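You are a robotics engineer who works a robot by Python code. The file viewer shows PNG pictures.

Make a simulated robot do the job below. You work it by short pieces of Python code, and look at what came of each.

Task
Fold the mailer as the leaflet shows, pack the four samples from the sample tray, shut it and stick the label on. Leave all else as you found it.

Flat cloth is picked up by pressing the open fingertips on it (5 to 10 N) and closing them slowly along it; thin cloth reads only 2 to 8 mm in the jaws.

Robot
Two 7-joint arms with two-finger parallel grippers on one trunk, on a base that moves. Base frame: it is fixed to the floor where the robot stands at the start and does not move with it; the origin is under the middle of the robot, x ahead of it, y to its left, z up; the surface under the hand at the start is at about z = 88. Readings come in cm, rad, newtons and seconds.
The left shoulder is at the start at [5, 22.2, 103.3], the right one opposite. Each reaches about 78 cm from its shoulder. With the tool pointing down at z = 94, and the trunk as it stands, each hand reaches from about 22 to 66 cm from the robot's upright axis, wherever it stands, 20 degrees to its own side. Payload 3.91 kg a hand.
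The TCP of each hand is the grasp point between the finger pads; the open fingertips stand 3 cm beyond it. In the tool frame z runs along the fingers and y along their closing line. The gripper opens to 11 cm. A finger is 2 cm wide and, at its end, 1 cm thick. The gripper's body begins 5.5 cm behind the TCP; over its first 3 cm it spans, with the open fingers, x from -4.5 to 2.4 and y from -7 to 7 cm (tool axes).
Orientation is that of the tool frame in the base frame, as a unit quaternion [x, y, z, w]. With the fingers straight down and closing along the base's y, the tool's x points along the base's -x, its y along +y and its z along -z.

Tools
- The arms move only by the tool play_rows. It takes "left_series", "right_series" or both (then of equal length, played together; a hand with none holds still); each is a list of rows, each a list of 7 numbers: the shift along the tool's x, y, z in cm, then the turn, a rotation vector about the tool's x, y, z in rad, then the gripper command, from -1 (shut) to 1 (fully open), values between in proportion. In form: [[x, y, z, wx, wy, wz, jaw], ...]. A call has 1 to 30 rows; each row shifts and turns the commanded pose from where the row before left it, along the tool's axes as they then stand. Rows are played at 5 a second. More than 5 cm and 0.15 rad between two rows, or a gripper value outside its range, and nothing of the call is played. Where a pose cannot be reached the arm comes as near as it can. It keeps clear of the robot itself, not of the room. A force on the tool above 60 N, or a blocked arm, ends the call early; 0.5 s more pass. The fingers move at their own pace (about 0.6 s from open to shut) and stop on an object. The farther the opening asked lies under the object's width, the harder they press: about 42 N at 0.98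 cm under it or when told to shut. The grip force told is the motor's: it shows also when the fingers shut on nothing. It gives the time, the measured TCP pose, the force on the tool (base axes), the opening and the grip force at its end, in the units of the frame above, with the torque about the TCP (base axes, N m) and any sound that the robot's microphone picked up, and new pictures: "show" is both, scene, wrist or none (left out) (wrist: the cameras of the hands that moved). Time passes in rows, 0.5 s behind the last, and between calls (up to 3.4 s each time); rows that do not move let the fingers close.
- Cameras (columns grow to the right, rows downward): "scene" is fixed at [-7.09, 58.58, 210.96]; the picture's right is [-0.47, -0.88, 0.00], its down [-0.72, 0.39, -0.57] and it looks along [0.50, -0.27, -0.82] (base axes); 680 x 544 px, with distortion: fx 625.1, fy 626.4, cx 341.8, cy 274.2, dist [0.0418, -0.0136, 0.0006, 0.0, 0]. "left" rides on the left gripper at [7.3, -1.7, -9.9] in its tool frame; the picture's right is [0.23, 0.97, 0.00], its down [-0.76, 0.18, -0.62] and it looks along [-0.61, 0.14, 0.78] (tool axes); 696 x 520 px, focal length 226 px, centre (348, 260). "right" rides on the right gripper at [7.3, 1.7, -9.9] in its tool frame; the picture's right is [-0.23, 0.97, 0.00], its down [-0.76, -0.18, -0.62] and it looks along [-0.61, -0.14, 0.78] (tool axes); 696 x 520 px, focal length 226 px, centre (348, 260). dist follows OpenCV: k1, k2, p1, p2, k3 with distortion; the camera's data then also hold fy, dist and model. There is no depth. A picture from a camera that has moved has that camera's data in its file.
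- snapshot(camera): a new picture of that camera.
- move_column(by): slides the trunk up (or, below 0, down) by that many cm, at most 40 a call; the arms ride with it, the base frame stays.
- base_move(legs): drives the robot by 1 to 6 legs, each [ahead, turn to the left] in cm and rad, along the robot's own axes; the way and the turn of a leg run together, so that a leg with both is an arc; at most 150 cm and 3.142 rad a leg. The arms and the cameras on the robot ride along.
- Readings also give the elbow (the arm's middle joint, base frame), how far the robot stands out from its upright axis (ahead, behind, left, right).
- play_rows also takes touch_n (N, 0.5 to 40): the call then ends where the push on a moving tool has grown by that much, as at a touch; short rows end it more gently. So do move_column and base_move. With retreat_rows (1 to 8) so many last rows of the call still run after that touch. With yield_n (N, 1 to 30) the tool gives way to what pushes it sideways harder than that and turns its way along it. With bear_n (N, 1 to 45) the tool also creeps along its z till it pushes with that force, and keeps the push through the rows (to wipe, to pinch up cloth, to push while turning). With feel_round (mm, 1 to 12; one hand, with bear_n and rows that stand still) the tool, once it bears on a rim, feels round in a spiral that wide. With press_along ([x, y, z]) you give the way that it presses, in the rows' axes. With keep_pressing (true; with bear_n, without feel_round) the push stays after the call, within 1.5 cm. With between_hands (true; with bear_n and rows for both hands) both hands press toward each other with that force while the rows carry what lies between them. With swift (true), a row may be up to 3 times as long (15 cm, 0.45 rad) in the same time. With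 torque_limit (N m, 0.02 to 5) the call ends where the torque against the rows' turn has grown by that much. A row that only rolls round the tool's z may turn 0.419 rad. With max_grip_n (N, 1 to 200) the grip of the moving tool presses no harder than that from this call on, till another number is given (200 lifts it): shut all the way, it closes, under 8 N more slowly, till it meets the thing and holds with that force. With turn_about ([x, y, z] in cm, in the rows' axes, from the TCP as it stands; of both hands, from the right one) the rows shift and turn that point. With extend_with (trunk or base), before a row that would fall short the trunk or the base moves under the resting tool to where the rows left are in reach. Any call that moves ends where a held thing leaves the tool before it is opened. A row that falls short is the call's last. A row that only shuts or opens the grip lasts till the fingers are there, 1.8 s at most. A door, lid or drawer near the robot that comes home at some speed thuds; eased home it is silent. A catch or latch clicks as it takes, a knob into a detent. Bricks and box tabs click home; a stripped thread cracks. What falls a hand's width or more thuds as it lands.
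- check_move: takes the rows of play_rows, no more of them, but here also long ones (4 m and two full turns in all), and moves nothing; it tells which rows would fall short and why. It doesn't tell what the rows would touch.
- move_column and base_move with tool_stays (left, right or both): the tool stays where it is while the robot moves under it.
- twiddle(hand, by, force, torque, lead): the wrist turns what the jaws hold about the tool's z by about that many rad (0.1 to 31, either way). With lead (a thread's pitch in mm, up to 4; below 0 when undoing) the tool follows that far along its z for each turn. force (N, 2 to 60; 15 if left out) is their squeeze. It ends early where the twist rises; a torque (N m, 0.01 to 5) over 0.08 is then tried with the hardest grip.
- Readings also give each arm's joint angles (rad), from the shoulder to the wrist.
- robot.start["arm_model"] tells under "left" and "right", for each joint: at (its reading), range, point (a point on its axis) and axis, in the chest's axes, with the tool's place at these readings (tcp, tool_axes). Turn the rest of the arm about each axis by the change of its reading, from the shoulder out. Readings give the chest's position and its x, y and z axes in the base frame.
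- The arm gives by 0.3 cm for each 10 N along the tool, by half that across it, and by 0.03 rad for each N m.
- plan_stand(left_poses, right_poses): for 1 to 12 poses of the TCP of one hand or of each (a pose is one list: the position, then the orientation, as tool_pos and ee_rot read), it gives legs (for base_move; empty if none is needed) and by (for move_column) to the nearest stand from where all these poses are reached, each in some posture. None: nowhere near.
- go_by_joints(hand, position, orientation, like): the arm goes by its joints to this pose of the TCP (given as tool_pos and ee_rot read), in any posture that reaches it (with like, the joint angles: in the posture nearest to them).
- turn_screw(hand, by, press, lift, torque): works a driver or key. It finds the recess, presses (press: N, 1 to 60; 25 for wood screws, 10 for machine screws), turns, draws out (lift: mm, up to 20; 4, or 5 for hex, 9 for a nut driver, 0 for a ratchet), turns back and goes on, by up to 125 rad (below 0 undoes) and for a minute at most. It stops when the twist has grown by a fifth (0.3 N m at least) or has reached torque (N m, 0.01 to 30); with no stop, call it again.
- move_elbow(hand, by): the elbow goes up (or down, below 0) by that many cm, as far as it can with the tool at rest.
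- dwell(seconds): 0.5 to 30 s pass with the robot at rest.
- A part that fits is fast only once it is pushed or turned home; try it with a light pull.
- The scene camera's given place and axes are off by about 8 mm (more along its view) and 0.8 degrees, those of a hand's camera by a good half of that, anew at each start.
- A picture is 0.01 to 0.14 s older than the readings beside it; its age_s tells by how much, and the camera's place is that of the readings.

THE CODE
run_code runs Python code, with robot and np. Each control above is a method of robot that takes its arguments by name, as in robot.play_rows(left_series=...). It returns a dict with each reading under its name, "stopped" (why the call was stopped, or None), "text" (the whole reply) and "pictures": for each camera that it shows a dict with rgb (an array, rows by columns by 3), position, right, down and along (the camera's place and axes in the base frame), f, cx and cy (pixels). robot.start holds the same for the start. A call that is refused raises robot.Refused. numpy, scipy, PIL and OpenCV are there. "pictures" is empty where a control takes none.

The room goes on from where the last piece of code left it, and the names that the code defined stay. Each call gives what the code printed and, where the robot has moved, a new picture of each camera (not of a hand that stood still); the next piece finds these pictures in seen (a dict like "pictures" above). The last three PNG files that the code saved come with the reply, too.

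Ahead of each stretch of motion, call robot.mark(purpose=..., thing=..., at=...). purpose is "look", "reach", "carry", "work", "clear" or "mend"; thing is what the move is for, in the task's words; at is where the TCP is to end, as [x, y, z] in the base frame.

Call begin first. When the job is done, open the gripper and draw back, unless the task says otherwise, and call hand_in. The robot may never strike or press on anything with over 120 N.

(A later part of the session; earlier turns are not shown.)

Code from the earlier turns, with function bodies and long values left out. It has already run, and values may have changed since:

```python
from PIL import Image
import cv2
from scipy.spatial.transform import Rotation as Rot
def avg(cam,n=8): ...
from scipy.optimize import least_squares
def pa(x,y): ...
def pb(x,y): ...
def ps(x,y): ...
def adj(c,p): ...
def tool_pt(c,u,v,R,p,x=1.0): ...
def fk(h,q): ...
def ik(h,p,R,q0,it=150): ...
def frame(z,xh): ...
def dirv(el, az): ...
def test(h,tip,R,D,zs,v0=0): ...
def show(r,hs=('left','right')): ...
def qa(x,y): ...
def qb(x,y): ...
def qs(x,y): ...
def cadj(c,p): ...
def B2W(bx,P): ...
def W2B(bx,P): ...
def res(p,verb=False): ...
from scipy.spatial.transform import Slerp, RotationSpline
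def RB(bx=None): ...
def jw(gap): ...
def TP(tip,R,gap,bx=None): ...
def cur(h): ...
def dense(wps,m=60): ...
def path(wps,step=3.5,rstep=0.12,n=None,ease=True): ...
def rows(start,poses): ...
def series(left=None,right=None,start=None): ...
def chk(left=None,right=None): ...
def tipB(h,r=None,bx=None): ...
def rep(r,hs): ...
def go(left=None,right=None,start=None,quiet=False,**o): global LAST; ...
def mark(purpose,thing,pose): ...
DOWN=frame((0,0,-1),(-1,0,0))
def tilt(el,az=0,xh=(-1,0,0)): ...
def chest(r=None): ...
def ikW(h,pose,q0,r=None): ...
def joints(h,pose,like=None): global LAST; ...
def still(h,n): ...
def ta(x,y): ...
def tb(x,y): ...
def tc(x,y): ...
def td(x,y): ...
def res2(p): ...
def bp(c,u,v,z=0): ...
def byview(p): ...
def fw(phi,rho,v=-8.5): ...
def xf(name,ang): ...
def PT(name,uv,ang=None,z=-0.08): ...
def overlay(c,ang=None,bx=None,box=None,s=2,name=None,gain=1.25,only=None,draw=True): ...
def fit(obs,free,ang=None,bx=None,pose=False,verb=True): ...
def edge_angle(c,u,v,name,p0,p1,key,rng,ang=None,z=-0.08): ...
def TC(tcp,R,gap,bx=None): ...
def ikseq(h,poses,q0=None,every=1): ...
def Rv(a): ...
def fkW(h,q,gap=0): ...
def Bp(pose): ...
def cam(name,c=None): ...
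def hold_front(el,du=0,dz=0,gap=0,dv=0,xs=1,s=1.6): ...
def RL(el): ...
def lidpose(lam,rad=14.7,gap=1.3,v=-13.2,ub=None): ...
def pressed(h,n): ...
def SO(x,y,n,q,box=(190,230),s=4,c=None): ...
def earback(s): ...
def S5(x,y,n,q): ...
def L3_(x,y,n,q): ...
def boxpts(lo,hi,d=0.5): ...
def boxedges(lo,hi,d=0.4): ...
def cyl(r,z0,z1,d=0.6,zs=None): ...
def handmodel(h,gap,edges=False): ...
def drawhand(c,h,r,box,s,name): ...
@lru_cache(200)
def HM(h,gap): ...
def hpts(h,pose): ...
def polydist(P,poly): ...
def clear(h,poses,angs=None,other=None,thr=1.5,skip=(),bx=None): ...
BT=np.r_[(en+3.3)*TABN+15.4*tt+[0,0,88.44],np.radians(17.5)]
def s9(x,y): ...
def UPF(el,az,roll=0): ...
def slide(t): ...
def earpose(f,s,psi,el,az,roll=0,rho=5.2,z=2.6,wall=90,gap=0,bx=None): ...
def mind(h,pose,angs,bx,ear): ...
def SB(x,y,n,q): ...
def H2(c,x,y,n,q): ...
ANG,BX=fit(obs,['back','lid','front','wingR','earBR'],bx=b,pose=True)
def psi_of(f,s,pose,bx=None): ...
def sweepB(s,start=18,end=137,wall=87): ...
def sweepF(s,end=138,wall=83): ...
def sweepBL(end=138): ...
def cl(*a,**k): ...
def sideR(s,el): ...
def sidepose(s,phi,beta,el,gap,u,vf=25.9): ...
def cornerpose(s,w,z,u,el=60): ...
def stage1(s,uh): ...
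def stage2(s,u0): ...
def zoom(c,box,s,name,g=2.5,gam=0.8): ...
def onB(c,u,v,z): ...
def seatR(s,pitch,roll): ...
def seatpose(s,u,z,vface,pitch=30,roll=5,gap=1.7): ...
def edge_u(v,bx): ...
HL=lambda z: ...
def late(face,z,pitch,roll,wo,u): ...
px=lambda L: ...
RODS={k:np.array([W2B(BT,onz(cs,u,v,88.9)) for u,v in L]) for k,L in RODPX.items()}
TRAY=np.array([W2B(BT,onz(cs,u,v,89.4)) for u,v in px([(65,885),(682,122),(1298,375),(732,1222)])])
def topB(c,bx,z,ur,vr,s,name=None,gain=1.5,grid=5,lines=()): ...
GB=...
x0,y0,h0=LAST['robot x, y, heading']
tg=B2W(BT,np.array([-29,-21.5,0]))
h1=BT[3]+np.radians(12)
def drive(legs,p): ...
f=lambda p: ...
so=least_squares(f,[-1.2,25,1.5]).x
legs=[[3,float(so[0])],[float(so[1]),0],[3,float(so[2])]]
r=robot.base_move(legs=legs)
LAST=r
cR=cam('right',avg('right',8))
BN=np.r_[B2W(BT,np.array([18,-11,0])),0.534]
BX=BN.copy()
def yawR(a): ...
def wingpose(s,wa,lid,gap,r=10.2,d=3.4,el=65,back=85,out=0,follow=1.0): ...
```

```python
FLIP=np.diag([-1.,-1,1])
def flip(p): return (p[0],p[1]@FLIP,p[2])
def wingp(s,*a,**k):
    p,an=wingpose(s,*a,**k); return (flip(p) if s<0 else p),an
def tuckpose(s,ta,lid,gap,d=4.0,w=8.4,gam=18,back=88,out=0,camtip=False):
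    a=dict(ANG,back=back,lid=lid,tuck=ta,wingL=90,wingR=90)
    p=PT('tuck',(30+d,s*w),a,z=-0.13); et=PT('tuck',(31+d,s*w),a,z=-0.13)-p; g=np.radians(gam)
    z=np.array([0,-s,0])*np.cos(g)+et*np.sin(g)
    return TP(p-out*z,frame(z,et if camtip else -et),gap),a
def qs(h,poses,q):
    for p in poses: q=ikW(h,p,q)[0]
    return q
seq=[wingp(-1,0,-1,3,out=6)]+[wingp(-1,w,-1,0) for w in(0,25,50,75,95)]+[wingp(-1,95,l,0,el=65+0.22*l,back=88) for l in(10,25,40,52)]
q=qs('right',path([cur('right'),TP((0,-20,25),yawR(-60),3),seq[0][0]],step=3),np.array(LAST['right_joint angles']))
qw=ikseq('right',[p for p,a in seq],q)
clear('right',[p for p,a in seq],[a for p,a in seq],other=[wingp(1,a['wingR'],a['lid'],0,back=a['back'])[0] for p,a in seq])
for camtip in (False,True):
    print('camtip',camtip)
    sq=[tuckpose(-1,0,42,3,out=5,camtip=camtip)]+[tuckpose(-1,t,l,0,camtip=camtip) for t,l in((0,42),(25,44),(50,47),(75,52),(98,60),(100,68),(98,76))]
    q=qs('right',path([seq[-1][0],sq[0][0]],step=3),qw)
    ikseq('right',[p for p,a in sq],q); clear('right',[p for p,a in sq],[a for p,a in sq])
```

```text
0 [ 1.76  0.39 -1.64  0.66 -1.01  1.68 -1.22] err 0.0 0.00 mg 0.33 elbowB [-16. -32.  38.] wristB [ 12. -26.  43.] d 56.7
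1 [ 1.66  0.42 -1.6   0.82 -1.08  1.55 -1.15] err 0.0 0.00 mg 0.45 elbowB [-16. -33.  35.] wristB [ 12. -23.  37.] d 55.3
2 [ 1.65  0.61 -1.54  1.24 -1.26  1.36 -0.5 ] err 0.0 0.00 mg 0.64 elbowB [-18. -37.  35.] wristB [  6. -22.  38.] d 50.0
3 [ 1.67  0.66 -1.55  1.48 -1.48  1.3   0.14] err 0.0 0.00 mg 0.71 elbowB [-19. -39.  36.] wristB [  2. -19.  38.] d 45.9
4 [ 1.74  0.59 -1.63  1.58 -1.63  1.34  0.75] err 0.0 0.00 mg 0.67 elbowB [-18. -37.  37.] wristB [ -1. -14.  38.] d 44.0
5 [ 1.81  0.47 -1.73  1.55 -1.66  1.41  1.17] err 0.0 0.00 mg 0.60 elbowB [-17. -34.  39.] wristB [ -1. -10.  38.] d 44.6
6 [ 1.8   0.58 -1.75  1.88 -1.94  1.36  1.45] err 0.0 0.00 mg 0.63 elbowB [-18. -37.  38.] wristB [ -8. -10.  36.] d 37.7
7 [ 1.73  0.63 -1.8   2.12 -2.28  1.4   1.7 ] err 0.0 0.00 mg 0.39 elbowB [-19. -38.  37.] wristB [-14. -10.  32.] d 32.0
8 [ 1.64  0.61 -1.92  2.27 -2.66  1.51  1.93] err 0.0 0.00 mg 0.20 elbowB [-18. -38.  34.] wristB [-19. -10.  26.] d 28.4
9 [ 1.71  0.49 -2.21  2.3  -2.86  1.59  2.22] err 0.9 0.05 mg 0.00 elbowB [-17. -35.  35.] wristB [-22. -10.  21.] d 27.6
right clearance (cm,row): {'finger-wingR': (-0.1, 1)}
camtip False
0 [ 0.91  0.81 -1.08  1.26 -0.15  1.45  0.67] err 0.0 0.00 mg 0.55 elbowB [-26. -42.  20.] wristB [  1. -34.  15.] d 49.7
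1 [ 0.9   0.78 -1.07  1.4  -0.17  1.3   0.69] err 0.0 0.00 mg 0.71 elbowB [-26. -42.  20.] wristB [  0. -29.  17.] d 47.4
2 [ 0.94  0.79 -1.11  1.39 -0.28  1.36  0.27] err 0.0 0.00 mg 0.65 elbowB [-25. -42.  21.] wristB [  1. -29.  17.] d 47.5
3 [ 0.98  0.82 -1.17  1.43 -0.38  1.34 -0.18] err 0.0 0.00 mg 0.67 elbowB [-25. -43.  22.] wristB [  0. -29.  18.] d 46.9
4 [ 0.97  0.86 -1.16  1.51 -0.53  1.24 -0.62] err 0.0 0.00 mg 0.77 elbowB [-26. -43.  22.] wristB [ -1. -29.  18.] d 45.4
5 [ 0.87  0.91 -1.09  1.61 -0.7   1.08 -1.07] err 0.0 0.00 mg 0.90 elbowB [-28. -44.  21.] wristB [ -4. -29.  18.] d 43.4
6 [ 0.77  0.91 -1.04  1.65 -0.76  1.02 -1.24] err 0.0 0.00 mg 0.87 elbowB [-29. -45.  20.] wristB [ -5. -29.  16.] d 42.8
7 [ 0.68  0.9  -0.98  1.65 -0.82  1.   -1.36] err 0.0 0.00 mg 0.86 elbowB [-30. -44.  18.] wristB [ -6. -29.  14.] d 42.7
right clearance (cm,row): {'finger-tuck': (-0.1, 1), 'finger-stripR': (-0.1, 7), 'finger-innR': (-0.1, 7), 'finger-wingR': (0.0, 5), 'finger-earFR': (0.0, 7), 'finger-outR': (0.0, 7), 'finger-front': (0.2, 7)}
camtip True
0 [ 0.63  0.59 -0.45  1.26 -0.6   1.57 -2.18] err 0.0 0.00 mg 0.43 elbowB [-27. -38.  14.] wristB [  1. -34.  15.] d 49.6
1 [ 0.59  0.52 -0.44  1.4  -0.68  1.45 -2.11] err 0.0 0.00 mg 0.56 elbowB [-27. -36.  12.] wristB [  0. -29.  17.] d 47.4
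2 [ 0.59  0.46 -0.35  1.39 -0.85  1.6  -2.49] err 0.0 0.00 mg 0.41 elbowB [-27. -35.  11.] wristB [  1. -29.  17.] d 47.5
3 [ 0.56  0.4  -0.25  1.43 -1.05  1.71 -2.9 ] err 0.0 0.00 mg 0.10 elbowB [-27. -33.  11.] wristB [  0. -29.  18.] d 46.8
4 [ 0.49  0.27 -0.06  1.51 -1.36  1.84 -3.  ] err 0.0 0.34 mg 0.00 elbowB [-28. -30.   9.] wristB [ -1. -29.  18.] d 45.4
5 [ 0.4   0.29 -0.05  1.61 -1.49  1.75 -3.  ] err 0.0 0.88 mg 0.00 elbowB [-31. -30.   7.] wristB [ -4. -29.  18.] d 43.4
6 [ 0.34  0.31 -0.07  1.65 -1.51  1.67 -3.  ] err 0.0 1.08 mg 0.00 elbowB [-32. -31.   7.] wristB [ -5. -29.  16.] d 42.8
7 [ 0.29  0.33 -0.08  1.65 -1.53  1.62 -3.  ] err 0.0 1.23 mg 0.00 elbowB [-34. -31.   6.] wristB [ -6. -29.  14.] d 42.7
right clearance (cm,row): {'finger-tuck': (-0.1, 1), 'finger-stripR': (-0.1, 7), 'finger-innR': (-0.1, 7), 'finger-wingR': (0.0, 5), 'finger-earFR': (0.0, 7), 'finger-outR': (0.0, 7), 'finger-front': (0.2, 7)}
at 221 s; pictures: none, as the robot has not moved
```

```python
def ang2(d): return np.degrees(np.arctan2(d[1],d[0]))
def along(a,b,t): return a+(b-a)/np.linalg.norm(b-a)*t
U_,S_,L_,J_=[RODS[k][:,:2] for k in 'USLJ']
# grasp point (table frame), yaw of the hand
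GR={'U':(along((U_[0]+U_[6])/2,(U_[1]+U_[5])/2,6.3),(ang2(U_[1]-U_[0])+ang2(U_[5]-U_[6]))/2,7.8),
    'L':(along(L_[4],L_[3],8.0),ang2(L_[3]-L_[4]),3.0),
    'J':(along(J_[6],J_[5],9.3)+[0,-0.1],ang2(J_[5]-J_[6]),2.8),
    'S':((S_[0]+S_[6])/2+[-0.05,0],(ang2(S_[0]-S_[1])+ang2(S_[5]-S_[6]))/2-90,2.9)}
PLc={'U':((0.6,4.0),0,0.12),'L':((1.9,-5.3),0,0.12),'J':((-4.7,-1.7),-90,1.0),'S':((2.9,-0.3),0,1.0)}
def pickp(k,z,gap=None): g,a,o=GR[k]; return TP((g[0],g[1],z),yawR(a),o if gap is None else gap,BT)
def placep(k,z,gap): g,a,z0=PLc[k]; return TP((g[0],g[1],z0+z),yawR(a),gap)
im=np.full((520,720,3),255,np.uint8); pt=lambda u,v:(int(360-v*30),int(260-u*30))
cv2.rectangle(im,pt(7.65,10.9),pt(-7.65,-10.9),(0,0,0),1)
for k,col in zip('ULJS',((200,0,0),(0,150,0),(0,0,220),(200,140,0))):
    g,a,_=GR[k]; p,b_,_=PLc[k]; t=np.radians(b_-a); Q=(RODS[k][:,:2]-g)@np.array([[np.cos(t),np.sin(t)],[-np.sin(t),np.cos(t)]])+p
    for x,y in zip(Q[:-1],Q[1:]): cv2.line(im,pt(*x),pt(*y),col,26)
    cv2.circle(im,pt(*p),5,(0,0,0),-1); print(k,np.round(g,1),round(a,1),Q.min(0).round(1),Q.max(0).round(1))
Image.fromarray(im).save('lay.png')
q=np.array(LAST['right_joint angles']); prev=cur('right'); park=wingp(1,0,-1,3,out=6)[0]
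for k in 'ULJS':
    q=qs('right',path([prev,pickp(k,6)]),q); q=ikseq('right',[pickp(k,0.1)],q)
    q=qs('right',path([pickp(k,10),placep(k,10,1)]),q); q=ikseq('right',[placep(k,0,1)],q); prev=placep(k,10,1)
    clear('right',[placep(k,z,7.2 if k=='U' else 2) for z in (0,3,6,9)],other=[park],thr=2.5)
```

```text
U [ 20.4 -38. ] 15.7 [-5.7  1.2] [5.4 6.8]
L [ 25.5 -59.3] 11.0 [-6.1 -5.3] [7.  0.2]
J [ 27.7 -68.8] 9.0 [-4.6 -7.4] [0.4 7.6]
S [ 21.6 -47.7] -76.2 [ 0.4 -7.9] [5.3 7.4]
0 [ 1.37  0.95 -1.66  1.71 -1.72  1.34 -2.41] err 0.0 0.00 mg 0.59 elbowB [-25. -45.  29.] wristB [ -4. -27.  22.] d 41.5
0 [ 1.42 -0.   -1.72  1.08 -1.63  1.36 -2.05] err 0.0 0.00 mg 0.40 elbowB [-14. -20.  28.] wristB [ 1.  4. 22.] d 52.3
right clearance (cm,row): {'finger-base': (0.1, 0), 'finger-table': (0.4, 0), 'body-stripL': (1.1, 0), 'body-innL': (1.1, 0), 'knuckle-stripL': (1.6, 0), 'knuckle-innL': (1.6, 0), 'body-outL': (1.7, 0), 'body-earBL': (1.8, 0), 'body-earFL': (2.1, 0), 'finger-stripL': (2.1, 1), 'finger-innL': (2.1, 1), 'knuckle-outL': (2.4, 0), 'knuckle-earFL': (2.5, 0)}
0 [ 1.25  1.2  -1.5   1.29 -1.62  1.33 -3.  ] err 0.0 0.02 mg 0.00 elbowB [-32. -49.  29.] wristB [ -4. -49.  22.] d 49.2
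0 [ 1.44  0.27 -1.73  1.27 -1.64  1.35 -2.13] err 0.0 0.00 mg 0.66 elbowB [-15. -28.  29.] wristB [ 2. -5. 22.] d 49.6
right clearance (cm,row): {'finger-base': (0.1, 0), 'finger-table': (0.4, 0), 'body-stripR': (1.0, 0), 'body-outR': (1.1, 0), 'body-innR': (1.1, 0), 'body-earBR': (1.2, 0), 'body-lid': (2.0, 0), 'body-back': (2.2, 0), 'body-earFR': (2.3, 0)}
0 [ 1.23  1.13 -1.43  0.84 -1.57  1.35 -3.  ] err 0.0 0.37 mg 0.00 elbowB [-30. -48.  28.] wristB [ -4. -58.  22.] d 55.1
0 [ 1.47  0.27 -1.76  1.54 -1.67  1.35 -0.29] err 0.0 0.00 mg 0.66 elbowB [-15. -28.  29.] wristB [-5. -2. 23.] d 44.9
right clearance (cm,row): {'finger-front': (0.9, 0), 'finger-base': (1.0, 0), 'finger-table': (1.2, 0), 'knuckle-front': (1.2, 0), 'body-front': (2.0, 0)}
0 [ 1.25  1.15 -1.5   1.64 -1.72  1.35 -1.08] err 0.0 0.00 mg 0.65 elbowB [-30. -48.  29.] wristB [ -5. -37.  22.] d 42.8
0 [ 1.44  0.1  -1.72  1.09 -1.61  1.37 -2.14] err 0.0 0.00 mg 0.50 elbowB [-14. -23.  29.] wristB [ 3. -0. 23.] d 52.2
right clearance (cm,row): {'finger-base': (1.0, 0), 'body-lid': (1.1, 0), 'finger-table': (1.2, 0), 'wrist-lid': (1.8, 0), 'joint-lid': (2.0, 0), 'joint-tuck': (2.0, 0), 'body-back': (2.2, 0), 'body-tuck': (2.4, 3)}
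at 221 s; pictures: lay.png
```

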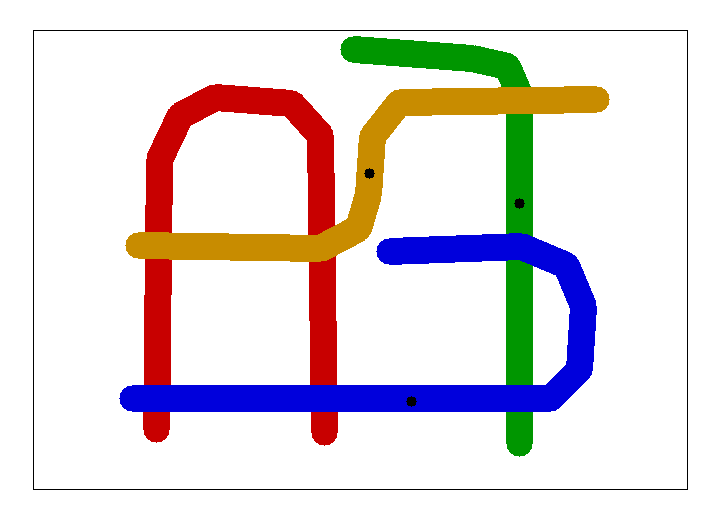

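```python
def yawP(a,p=0): return Rot.from_rotvec([0,0,np.radians(a)]).as_matrix()@Rot.from_rotvec([0,-np.radians(p),0]).as_matrix()@DOWN
q0=qs('right',path([cur('right'),pickp('U',6)]),np.array(LAST['right_joint angles']))
for a,p in ((11,0),(11,15),(11,25),(6,0),(6,15),(3,0),(3,15),(-169,0)):
    ps=TP((*GR['L'][0],0.1),yawP(a,p),3,BT); q=qs('right',path([pickp('U',6),TP((22,-50,6),yawP(a/2,p),3,BT),ps]),q0); print(a,p,end=' '); ikseq('right',[ps],q)
for a,p in ((-171,0),(-171,-10)):
    ps=TP((*GR['J'][0],0.1),yawP(a,p),3,BT); q=qs('right',path([pickp('U',6),TP((22,-50,6),yawP(a/2,p),3,BT),ps]),q0); print(a,p,end=' '); ikseq('right',[ps],q)
print(robot.start['arm_model']['right'] if 0 else [j['range'] for j in robot.start['arm_model']['right']['joints']] if 'joints' in robot.start['arm_model']['right'] else robot.start['arm_model']['right'].keys())
```

```text
11 0 0 [ 1.25  1.2  -1.5   1.29 -1.62  1.33 -3.  ] err 0.0 0.02 mg 0.00 elbowB [-32. -49.  29.] wristB [ -4. -49.  22.] d 49.2
11 15 0 [ 1.07  1.38 -1.37  1.54 -1.71  1.03 -2.93] err 0.0 0.00 mg 0.08 elbowB [-37. -51.  30.] wristB [ -9. -49.  21.] d 44.8
11 25 0 [ 0.87  1.48 -1.25  1.66 -1.8   0.78 -2.85] err 0.0 0.00 mg 0.16 elbowB [-40. -51.  30.] wristB [-13. -48.  20.] d 42.4
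6 0 0 [ 1.25  1.2  -1.49  1.29 -1.62  1.33 -2.94] err 0.0 0.00 mg 0.07 elbowB [-32. -49.  29.] wristB [ -4. -49.  22.] d 49.2
6 15 0 [ 1.08  1.38 -1.37  1.55 -1.75  1.03 -2.81] err 0.0 0.00 mg 0.19 elbowB [-37. -51.  30.] wristB [ -9. -48.  21.] d 44.6
3 0 0 [ 1.25  1.2  -1.49  1.29 -1.62  1.33 -2.88] err 0.0 0.00 mg 0.12 elbowB [-32. -49.  29.] wristB [ -4. -49.  22.] d 49.2
3 15 0 [ 1.08  1.38 -1.37  1.56 -1.77  1.04 -2.74] err 0.0 0.00 mg 0.26 elbowB [-37. -51.  30.] wristB [ -9. -48.  21.] d 44.4
-169 0 0 [ 1.22  1.2  -1.45  1.29 -1.64  1.34  0.12] err 0.0 0.00 mg 0.67 elbowB [-32. -49.  29.] wristB [ -4. -49.  22.] d 49.2
-171 0 0 [ 1.24  1.13 -1.44  0.84 -1.56  1.35 -0.24] err 0.0 0.00 mg 0.66 elbowB [-30. -48.  28.] wristB [ -4. -58.  22.] d 55.1
-171 -10 0 [ 1.07  1.28 -1.27  1.08 -1.58  1.17 -0.16] err 0.0 0.00 mg 0.84 elbowB [-34. -50.  28.] wristB [ -7. -58.  22.] d 52.3
dict_keys(['at', 'range', 'point', 'axis', 'slides', 'tcp', 'tool_axes'])
at 221 s; pictures: none, as the robot has not moved
```

```python
GR['L']=(GR['L'][0]+[0.1,0],7,3.2); GR['J']=(GR['J'][0],-171,2.8)
PIT={'U':0,'L':15,'J':0,'S':0}
PLc={'U':((0.3,4.0),0,0.05),'L':((1.9,-5.3),0,0.2),'J':((-0.9,1.7),-90,0.95),'S':((3.0,-0.3),0,0.95)}
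def pickp(k,z,gap=None): g,a,o=GR[k]; return TP((g[0],g[1],z),yawP(a,PIT[k]),o if gap is None else gap,BT)
def placep(k,z,gap): g,a,z0=PLc[k]; return TP((g[0],g[1],z0+z),yawP(a,PIT[k]),gap)
setp=lambda dz,gap=0:(B2W(BN,GB[0]+[0,0,dz]),RB(BN)@GB[1],jw(gap))
PR=path([cur('right'),pickp('U',9,6),pickp('U',1.8)],step=2.6); PL=path([cur('left'),setp(3.6),setp(1.0)],n=len(PR))
r=chk(left=PL,right=PR)
if 'every row' in r['text']:
    mark('carry','mailer',setp(0))
    r=go(left=PL,right=PR)
    if not r['stopped']:
        P=[setp(z) for z in (0.6,0.25,-0.1,-0.4)]+[setp(-0.4,3.0)]
        r=go(left=P,start={'left':PL[-1]},touch_n=4,retreat_rows=1)
    cR=cam('right',avg('right',4)); cs=cam('scene',avg('scene',4))
    topB(cR,BT,0.46,(8,32),(-55,-29),30,'t.png',gain=2.2,lines=list(RODS.values()))
    overlay(cs,box=(250,170,460,400),s=5,name='s.png',gain=1.5,only=['lid','tuck','wing','front','base','out'])
```

```text
10 rows: every row is in reach
t 223.5 stopped: None
  left tipB [ 2.08 11.39  3.15] z [-0. -0. -1.] x [-1. -0.  0.] F_B [-0.33  0.43 -0.9 ] gap 0.9 g 25.9 q [ 1.5   0.45 -1.68  1.4   1.54 -1.42  0.96]
  right tipB [ -3.65 -26.91   1.83] z [ 0. -0. -1.] x [-1.   -0.05 -0.  ] F_B [-0.14 -0.04 -0.1 ] gap 7.74 g 0.0 q [ 1.52  0.96 -1.76  1.74 -1.64  1.35 -2.4 ]
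  extra {"left joints allow a turn about the tool's z of": [3.84, -2.094], "right joints allow a turn about the tool's z of": [5.411, -0.524], 'stops so far': '2, the hardest at 104 N'}
t 225.0 stopped: stopped in row 5 (left hand): the force on the tool changed by as much as was asked; the commanded pose now lies on the row's line, as far along as the tool got
  left tipB [ 2.09 11.42  2.  ] z [ 0. -0. -1.] x [-1. -0. -0.] F_B [0.74 0.26 0.3 ] gap 3.0 g 0.0 q [ 1.48  0.45 -1.69  1.39  1.52 -1.4   0.96]
  extra {"left joints allow a turn about the tool's z of": [3.84, -2.094], 'stops so far': '2, the hardest at 104 N', 'stopped in row 5 (left hand)': "the force on the tool changed by as much as was asked; the commanded pose now lies on the row's line, as far along as the tool got"}
at 225 s; pictures: scene, right, left, t.png, s.png
```

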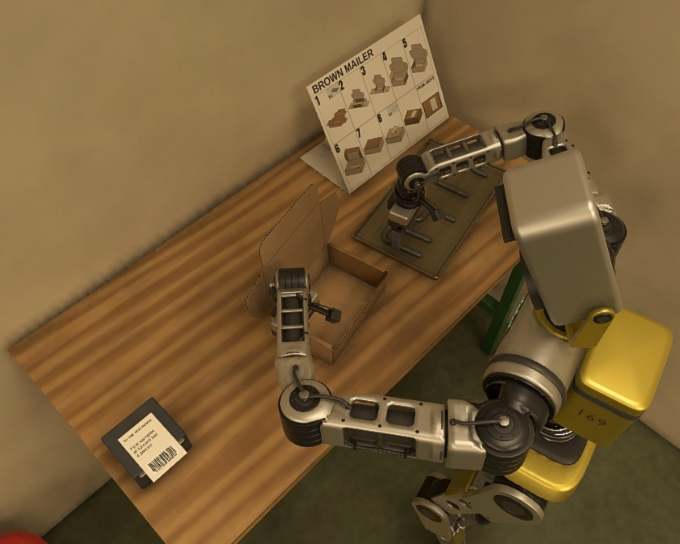

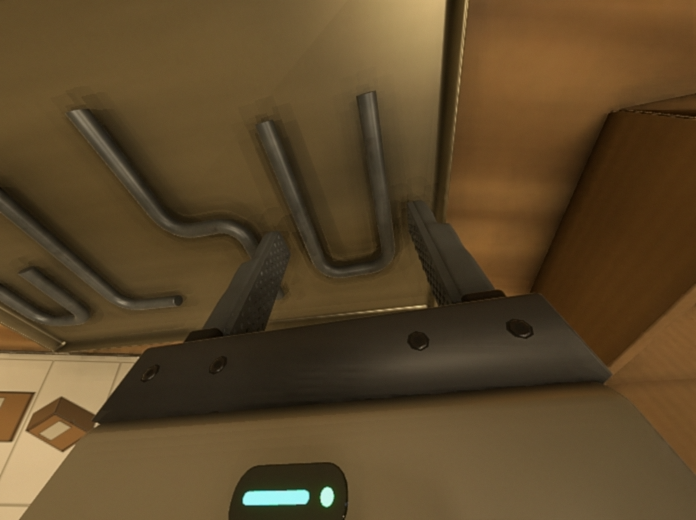

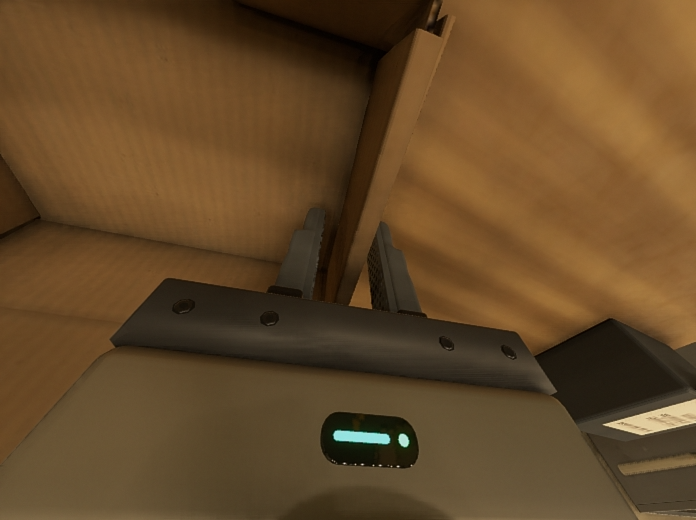

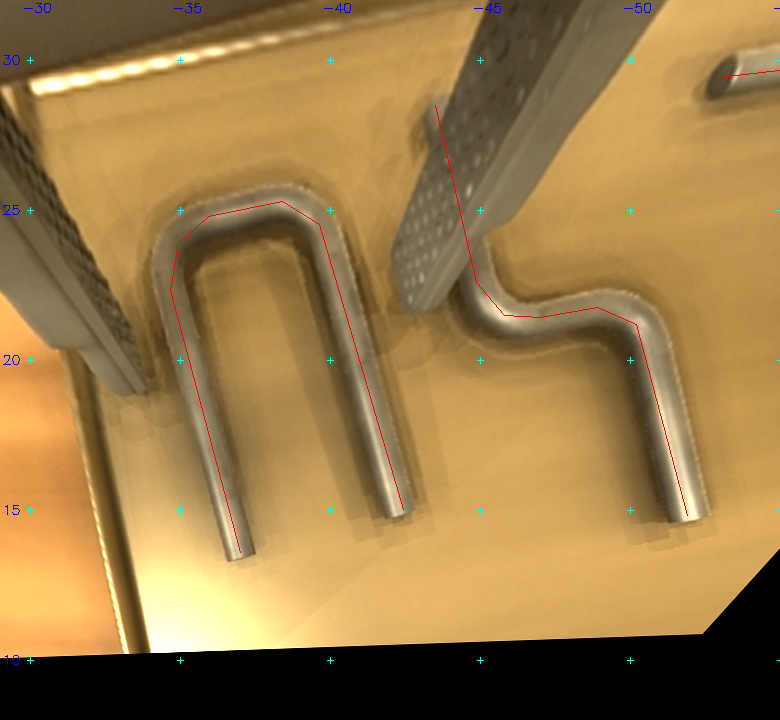

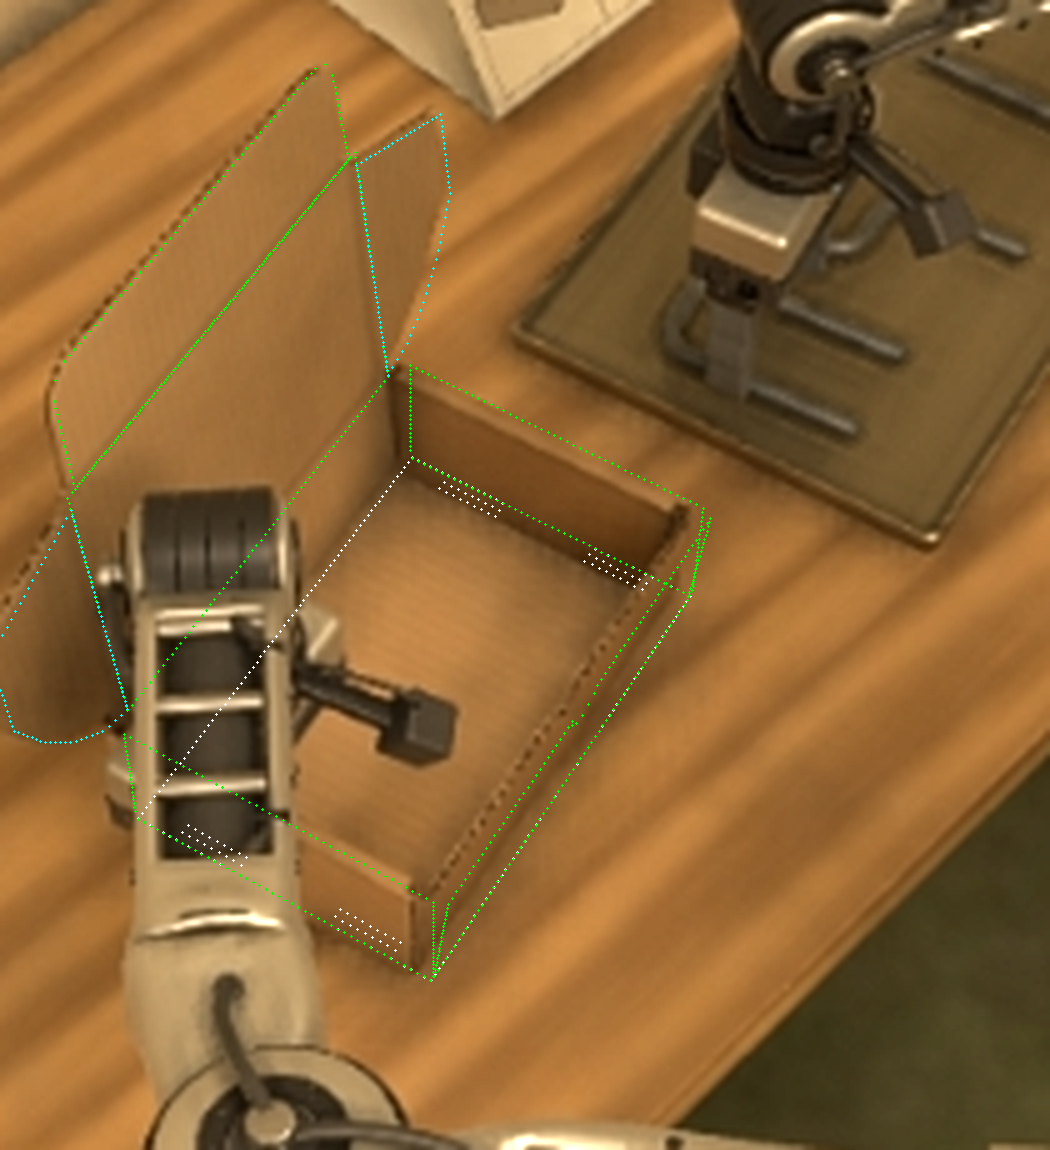

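```python
cL=cam('left',avg('left',4))
overlay(cL,name='l.png',gain=1.7,only=['base','front','outL','innR'])
overlay(cR,box=(440,60,696,400),s=4,name='r.png',gain=1.9,only=['base','outR','front'])
def pick(k,zs=(1.2,0.7,0.35,0.05,-0.25)):
    P=[pickp(k,z) for z in zs]; P+=[pickp(k,zs[-1]+0.12,0)]*2
    mark('reach','sample '+k,pickp(k,0.1))
    r=go(right=P,touch_n=3,retreat_rows=2,max_grip_n=200); print('tip over tray',W2B(BT,cur('right')[0]+3*cur('right')[1][:,2]))
    return r
r=pick('U')
```

```text
t 227.1 stopped: stopped in row 7 (right hand): the force on the tool changed by as much as was asked; the commanded pose now lies on the row's line, as far along as the tool got
  right tipB [ -3.8  -26.68   0.06] z [ 0.  0. -1.] x [-1.   -0.05  0.  ] F_B [ 0.45 -0.61 -0.4 ] gap 6.32 g 42.3 q [ 1.48  0.95 -1.77  1.72 -1.67  1.31 -2.4 ]
  extra {"right joints allow a turn about the tool's z of": [5.411, -0.524], 'stops so far': '2, the hardest at 104 N', 'stopped in row 7 (right hand)': "the force on the tool changed by as much as was asked; the commanded pose now lies on the row's line, as far along as the tool got"}
tip over tray [ 20.34 -37.85   0.06]
at 227 s; pictures: scene, right, l.png, r.png
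```

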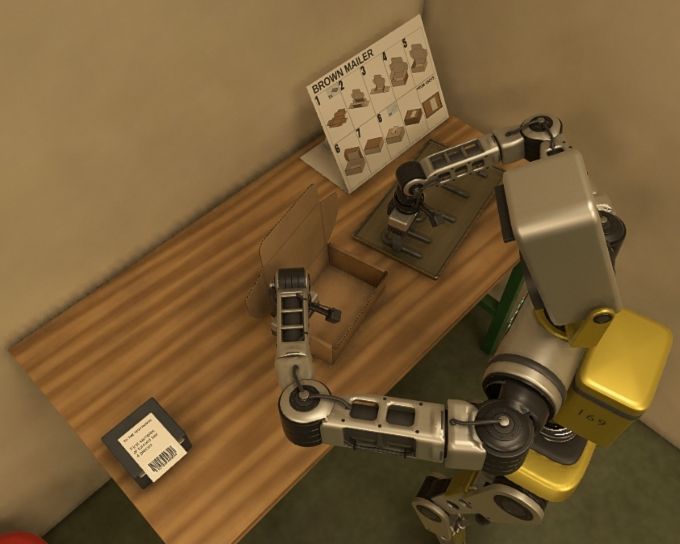

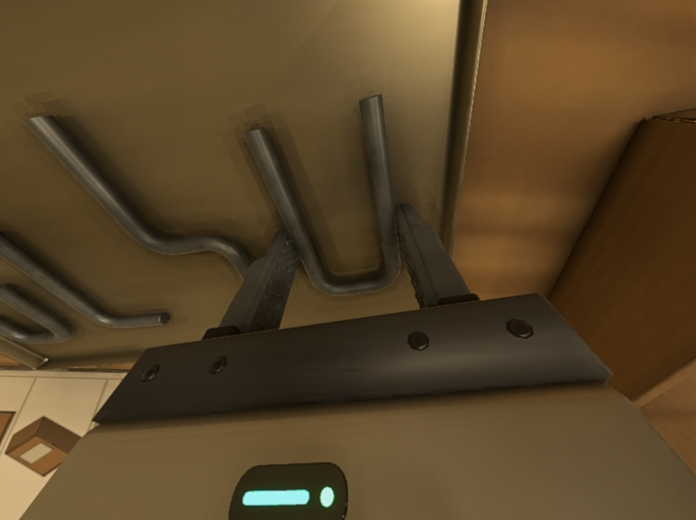

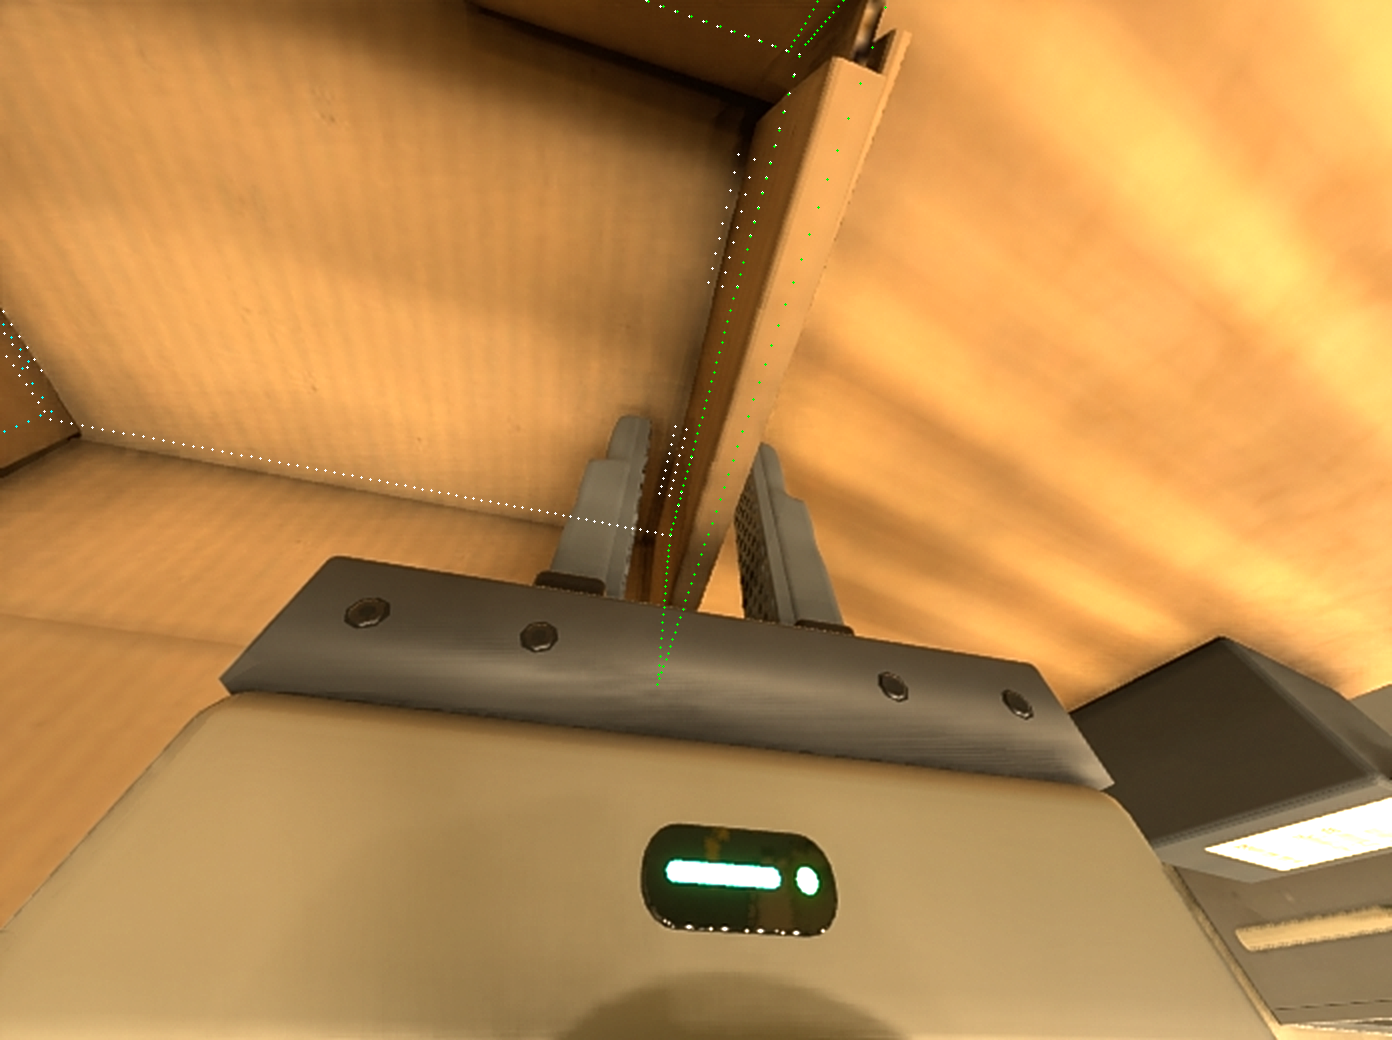

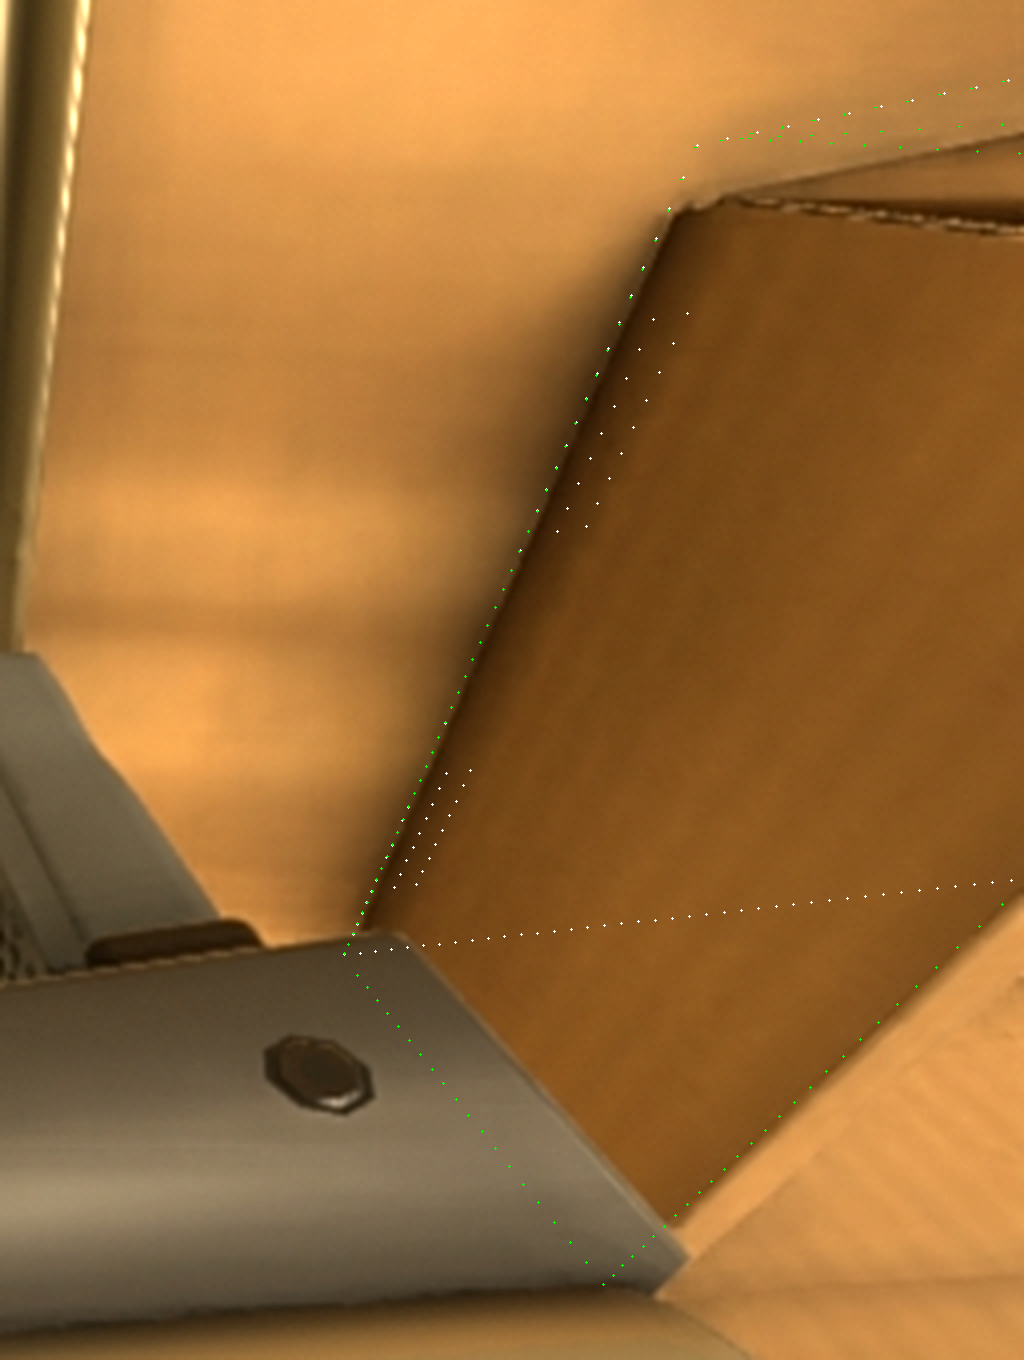

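```python
BX[:2]+=(RB()@np.array([0.58,0.1,0]))[:2]
def lifted(p,dz): return (p[0]+[0,0,dz],p[1],p[2])
def carry(k,left=None,hi=11.0,step=3.6):
    c0=cur('right'); t0=Bp(c0)[0]; a=placep(k,0,0); t1=Bp(a)[0]
    R01=Slerp([0,1],Rot.from_matrix([c0[1],a[1]]))
    Rb=lambda f: RB().T@R01(f).as_matrix()
    mid=np.array([min(t1[0],0.5),-16,hi]); f=0.85
    W=[c0,lifted(c0,3.5),TP(t0+(mid-t0)*[0.3,0.3,0]+[0,0,hi-2],Rb(0.2),0),TP(mid,Rb(f),0),TP((t1[0],t1[1]-1.2,hi-0.8),Rb(1),0),placep(k,6,0),placep(k,1.4,0)]
    return path(W,step=step,rstep=0.12)
def place(k,gap):
    P=[placep(k,z,0) for z in (0.9,0.5,0.15,-0.15,-0.45)]+[placep(k,-0.45,gap)]
    return go(right=P,touch_n=3.5,retreat_rows=1)
PR=carry('U'); parkL=TP((1,24,19),yawP(-40,0),3)
PL=path([cur('left'),TP((1.5,11.5,8),DOWN,3),TP((1.2,14,13),yawP(-5),3),parkL],n=len(PR)-3)
o=cl('right',PR,other=PL); print(o); o=cl('left',PL,other=PR); print({k:v for k,v in o.items() if v[1]>1})
r=chk(left=PL,right=PR)
if 'every row' in r['text']:
    mark('carry','sample U',placep('U',0,0))
    r=go(left=PL,right=PR)
    if not r['stopped'] and r['right_finger_gap']>6: r=place('U',7.3)
    cR=cam('right'); overlay(cR,name='r.png',gain=1.7,only=['base'])
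```

```text
{('finger', 'base'): (1.4, 14)}
{}
15 rows: every row is in reach
t 230.4 stopped: None
  left tipB [ 0.99 24.06 19.1 ] z [ 0. -0. -1.] x [-0.77  0.64 -0.  ] F_B [ 0.18 -0.68  1.1 ] gap 3.0 g 0.1 q [ 1.72  0.77 -1.5   1.49  1.66 -1.75  0.04]
  right tipB [0.35 3.94 1.41] z [ 0.  0. -1.] x [-1. -0. -0.] F_B [ 0.65 -0.27 -1.6 ] gap 6.32 g 41.8 q [ 1.45  0.   -1.7   1.08 -1.61  1.4  -2.06]
  extra {"left joints allow a turn about the tool's z of": [2.967, -2.967], "right joints allow a turn about the tool's z of": [5.061, -0.873], 'stops so far': '2, the hardest at 104 N'}
t 232.1 stopped: stopped in row 6 (right hand): the force on the tool changed by as much as was asked; the commanded pose now lies on the row's line, as far along as the tool got
  right tipB [ 0.26  4.07 -0.12] z [ 0.  0. -1.] x [-1.    0.01  0.  ] F_B [ 0.28 -0.51 -0.5 ] gap 7.27 g 0.0 q [ 1.43 -0.01 -1.72  1.06 -1.63  1.38 -2.05]
  extra {"right joints allow a turn about the tool's z of": [5.061, -0.873], 'stops so far': '2, the hardest at 104 N', 'stopped in row 6 (right hand)': "the force on the tool changed by as much as was asked; the commanded pose now lies on the row's line, as far along as the tool got"}
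at 232 s; pictures: scene, right, left, r.png
```

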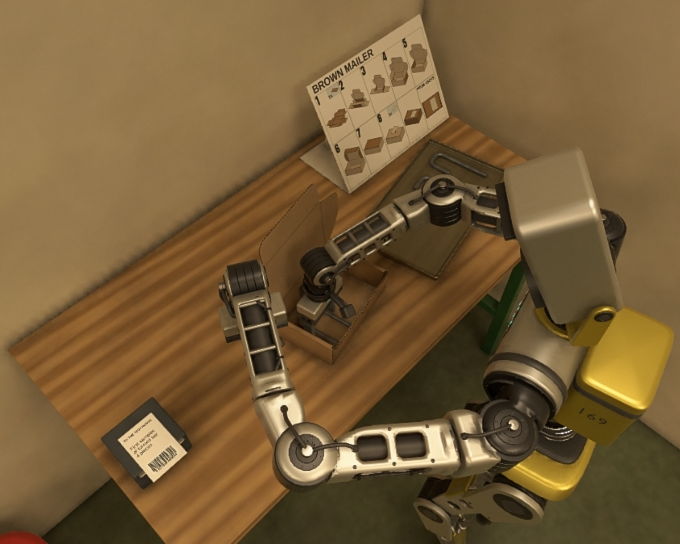

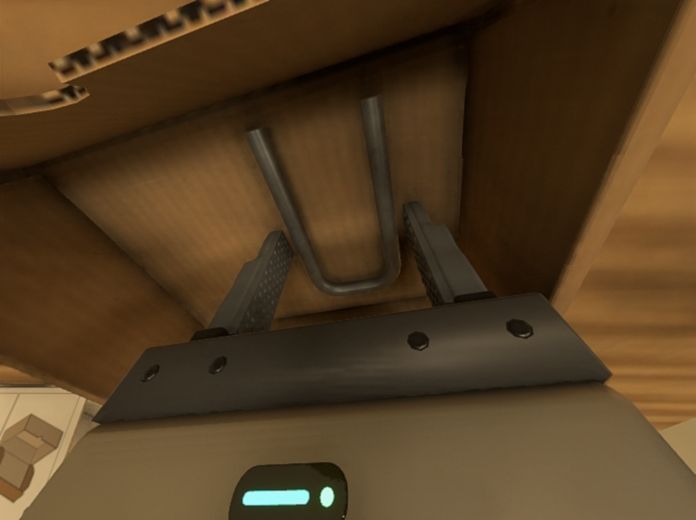

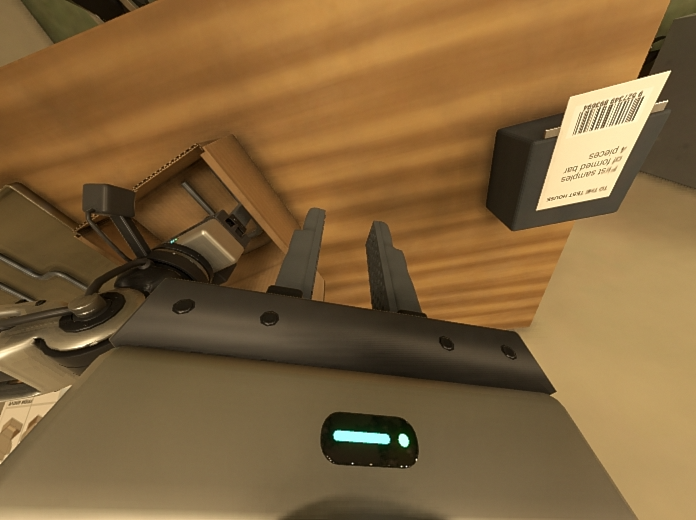

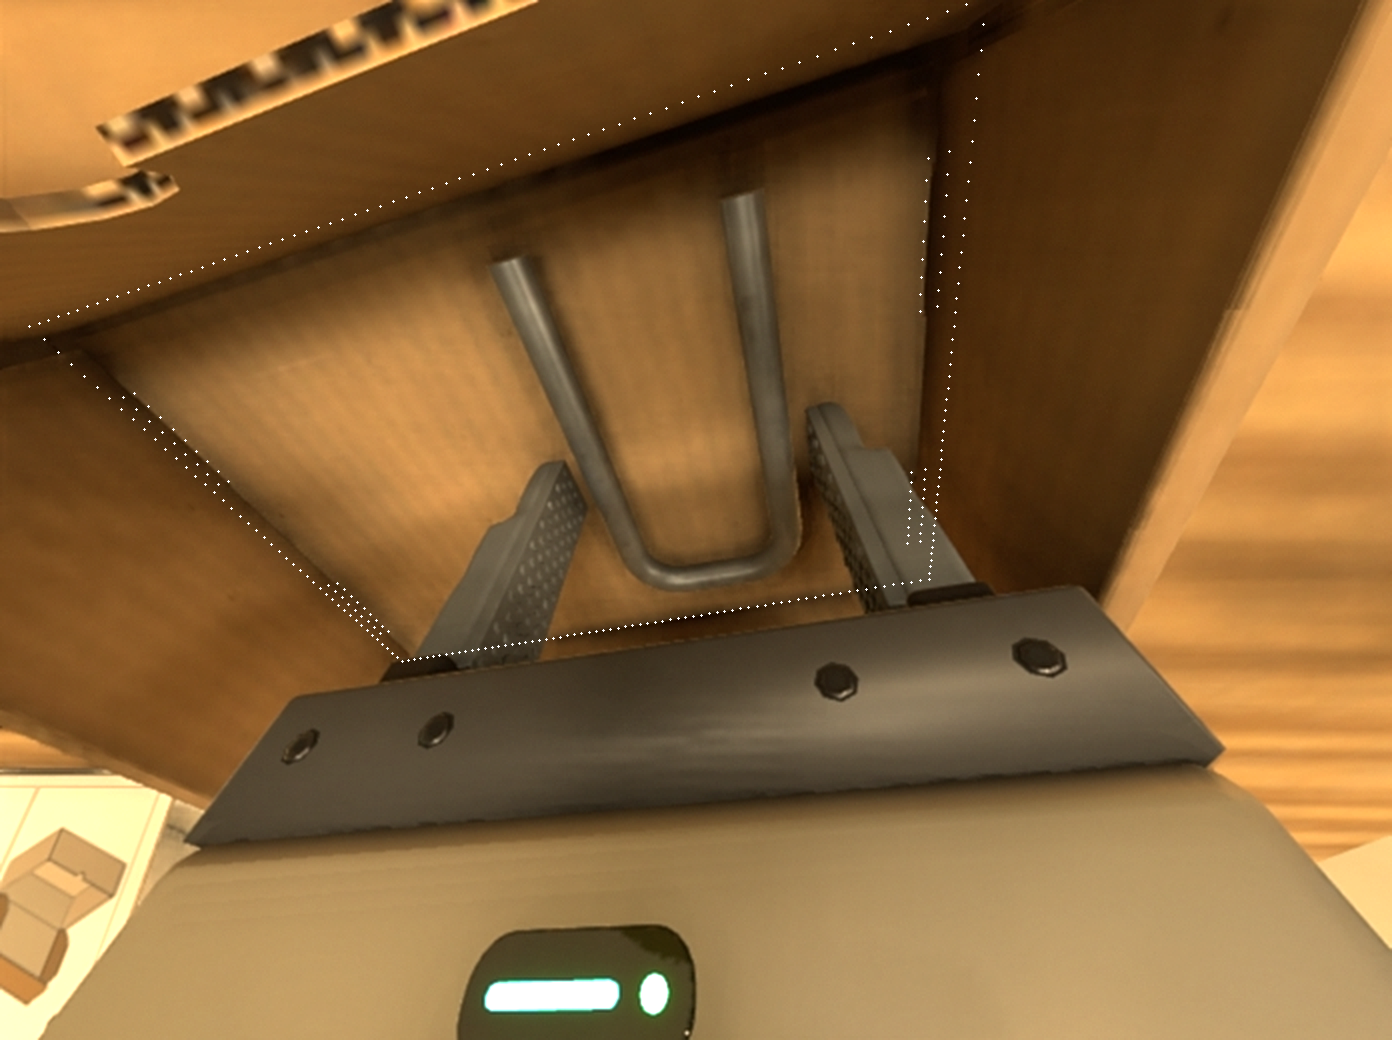

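```python
cLab0=cam('left',avg('left',6))
def fetch(k,hi=10.5,step=3.8,via=None):
    c0=cur('right'); t0,R0=Bp(c0); a=pickp(k,1.6); t1,R1=Bp(a); g0=(c0[2]+1)*5.5; g1=GR[k][2]
    Rb=via or (lambda f: Slerp([0,1],Rot.from_matrix([R0,R1]))(f).as_matrix())
    W=[c0,lifted(c0,4),TP((min(t0[0],1.2),t0[1]-1,hi-0.5),R0,g0),TP((min(t0[0],-0.5),-15,hi+0.5),Rb(0.3),g1),TP((t1[0],t1[1]+(-15-t1[1])*0.2,7.5),Rb(0.93),g1),a]
    return path(W,step=step,rstep=0.135)
P=fetch('L'); print(cl('right',P)); r=chk(right=P)
if 'every row' in r['text']:
    mark('reach','sample L',pickp('L',0.2))
    r=go(right=P)
    cR=cam('right',avg('right',4)); topB(cR,BT,0.46,(14,38),(-75,-45),30,'t.png',gain=2.2,lines=list(RODS.values()))
    print(W2B(BT,cur('right')[0]+3*cur('right')[1][:,2]),GR['L'])
```

```text
{('finger', 'base'): (1.3, 0)}
19 rows: every row is in reach
t 236.5 stopped: None
  right tipB [ -3.97 -48.8    1.59] z [ 0.25 -0.02 -0.97] x [-0.96  0.1  -0.25] F_B [ 0.25 -0.96  0.2 ] gap 3.2 g 0.0 q [ 1.37  1.39 -1.66  1.55 -1.68  1.03 -2.84]
  extra {"right joints allow a turn about the tool's z of": [5.76, -0.175], 'stops so far': '2, the hardest at 104 N'}
[ 25.74 -59.2    1.59] (array([ 25.55, -59.33]), 7, 3.2)
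at 236 s; pictures: scene, right, t.png
```

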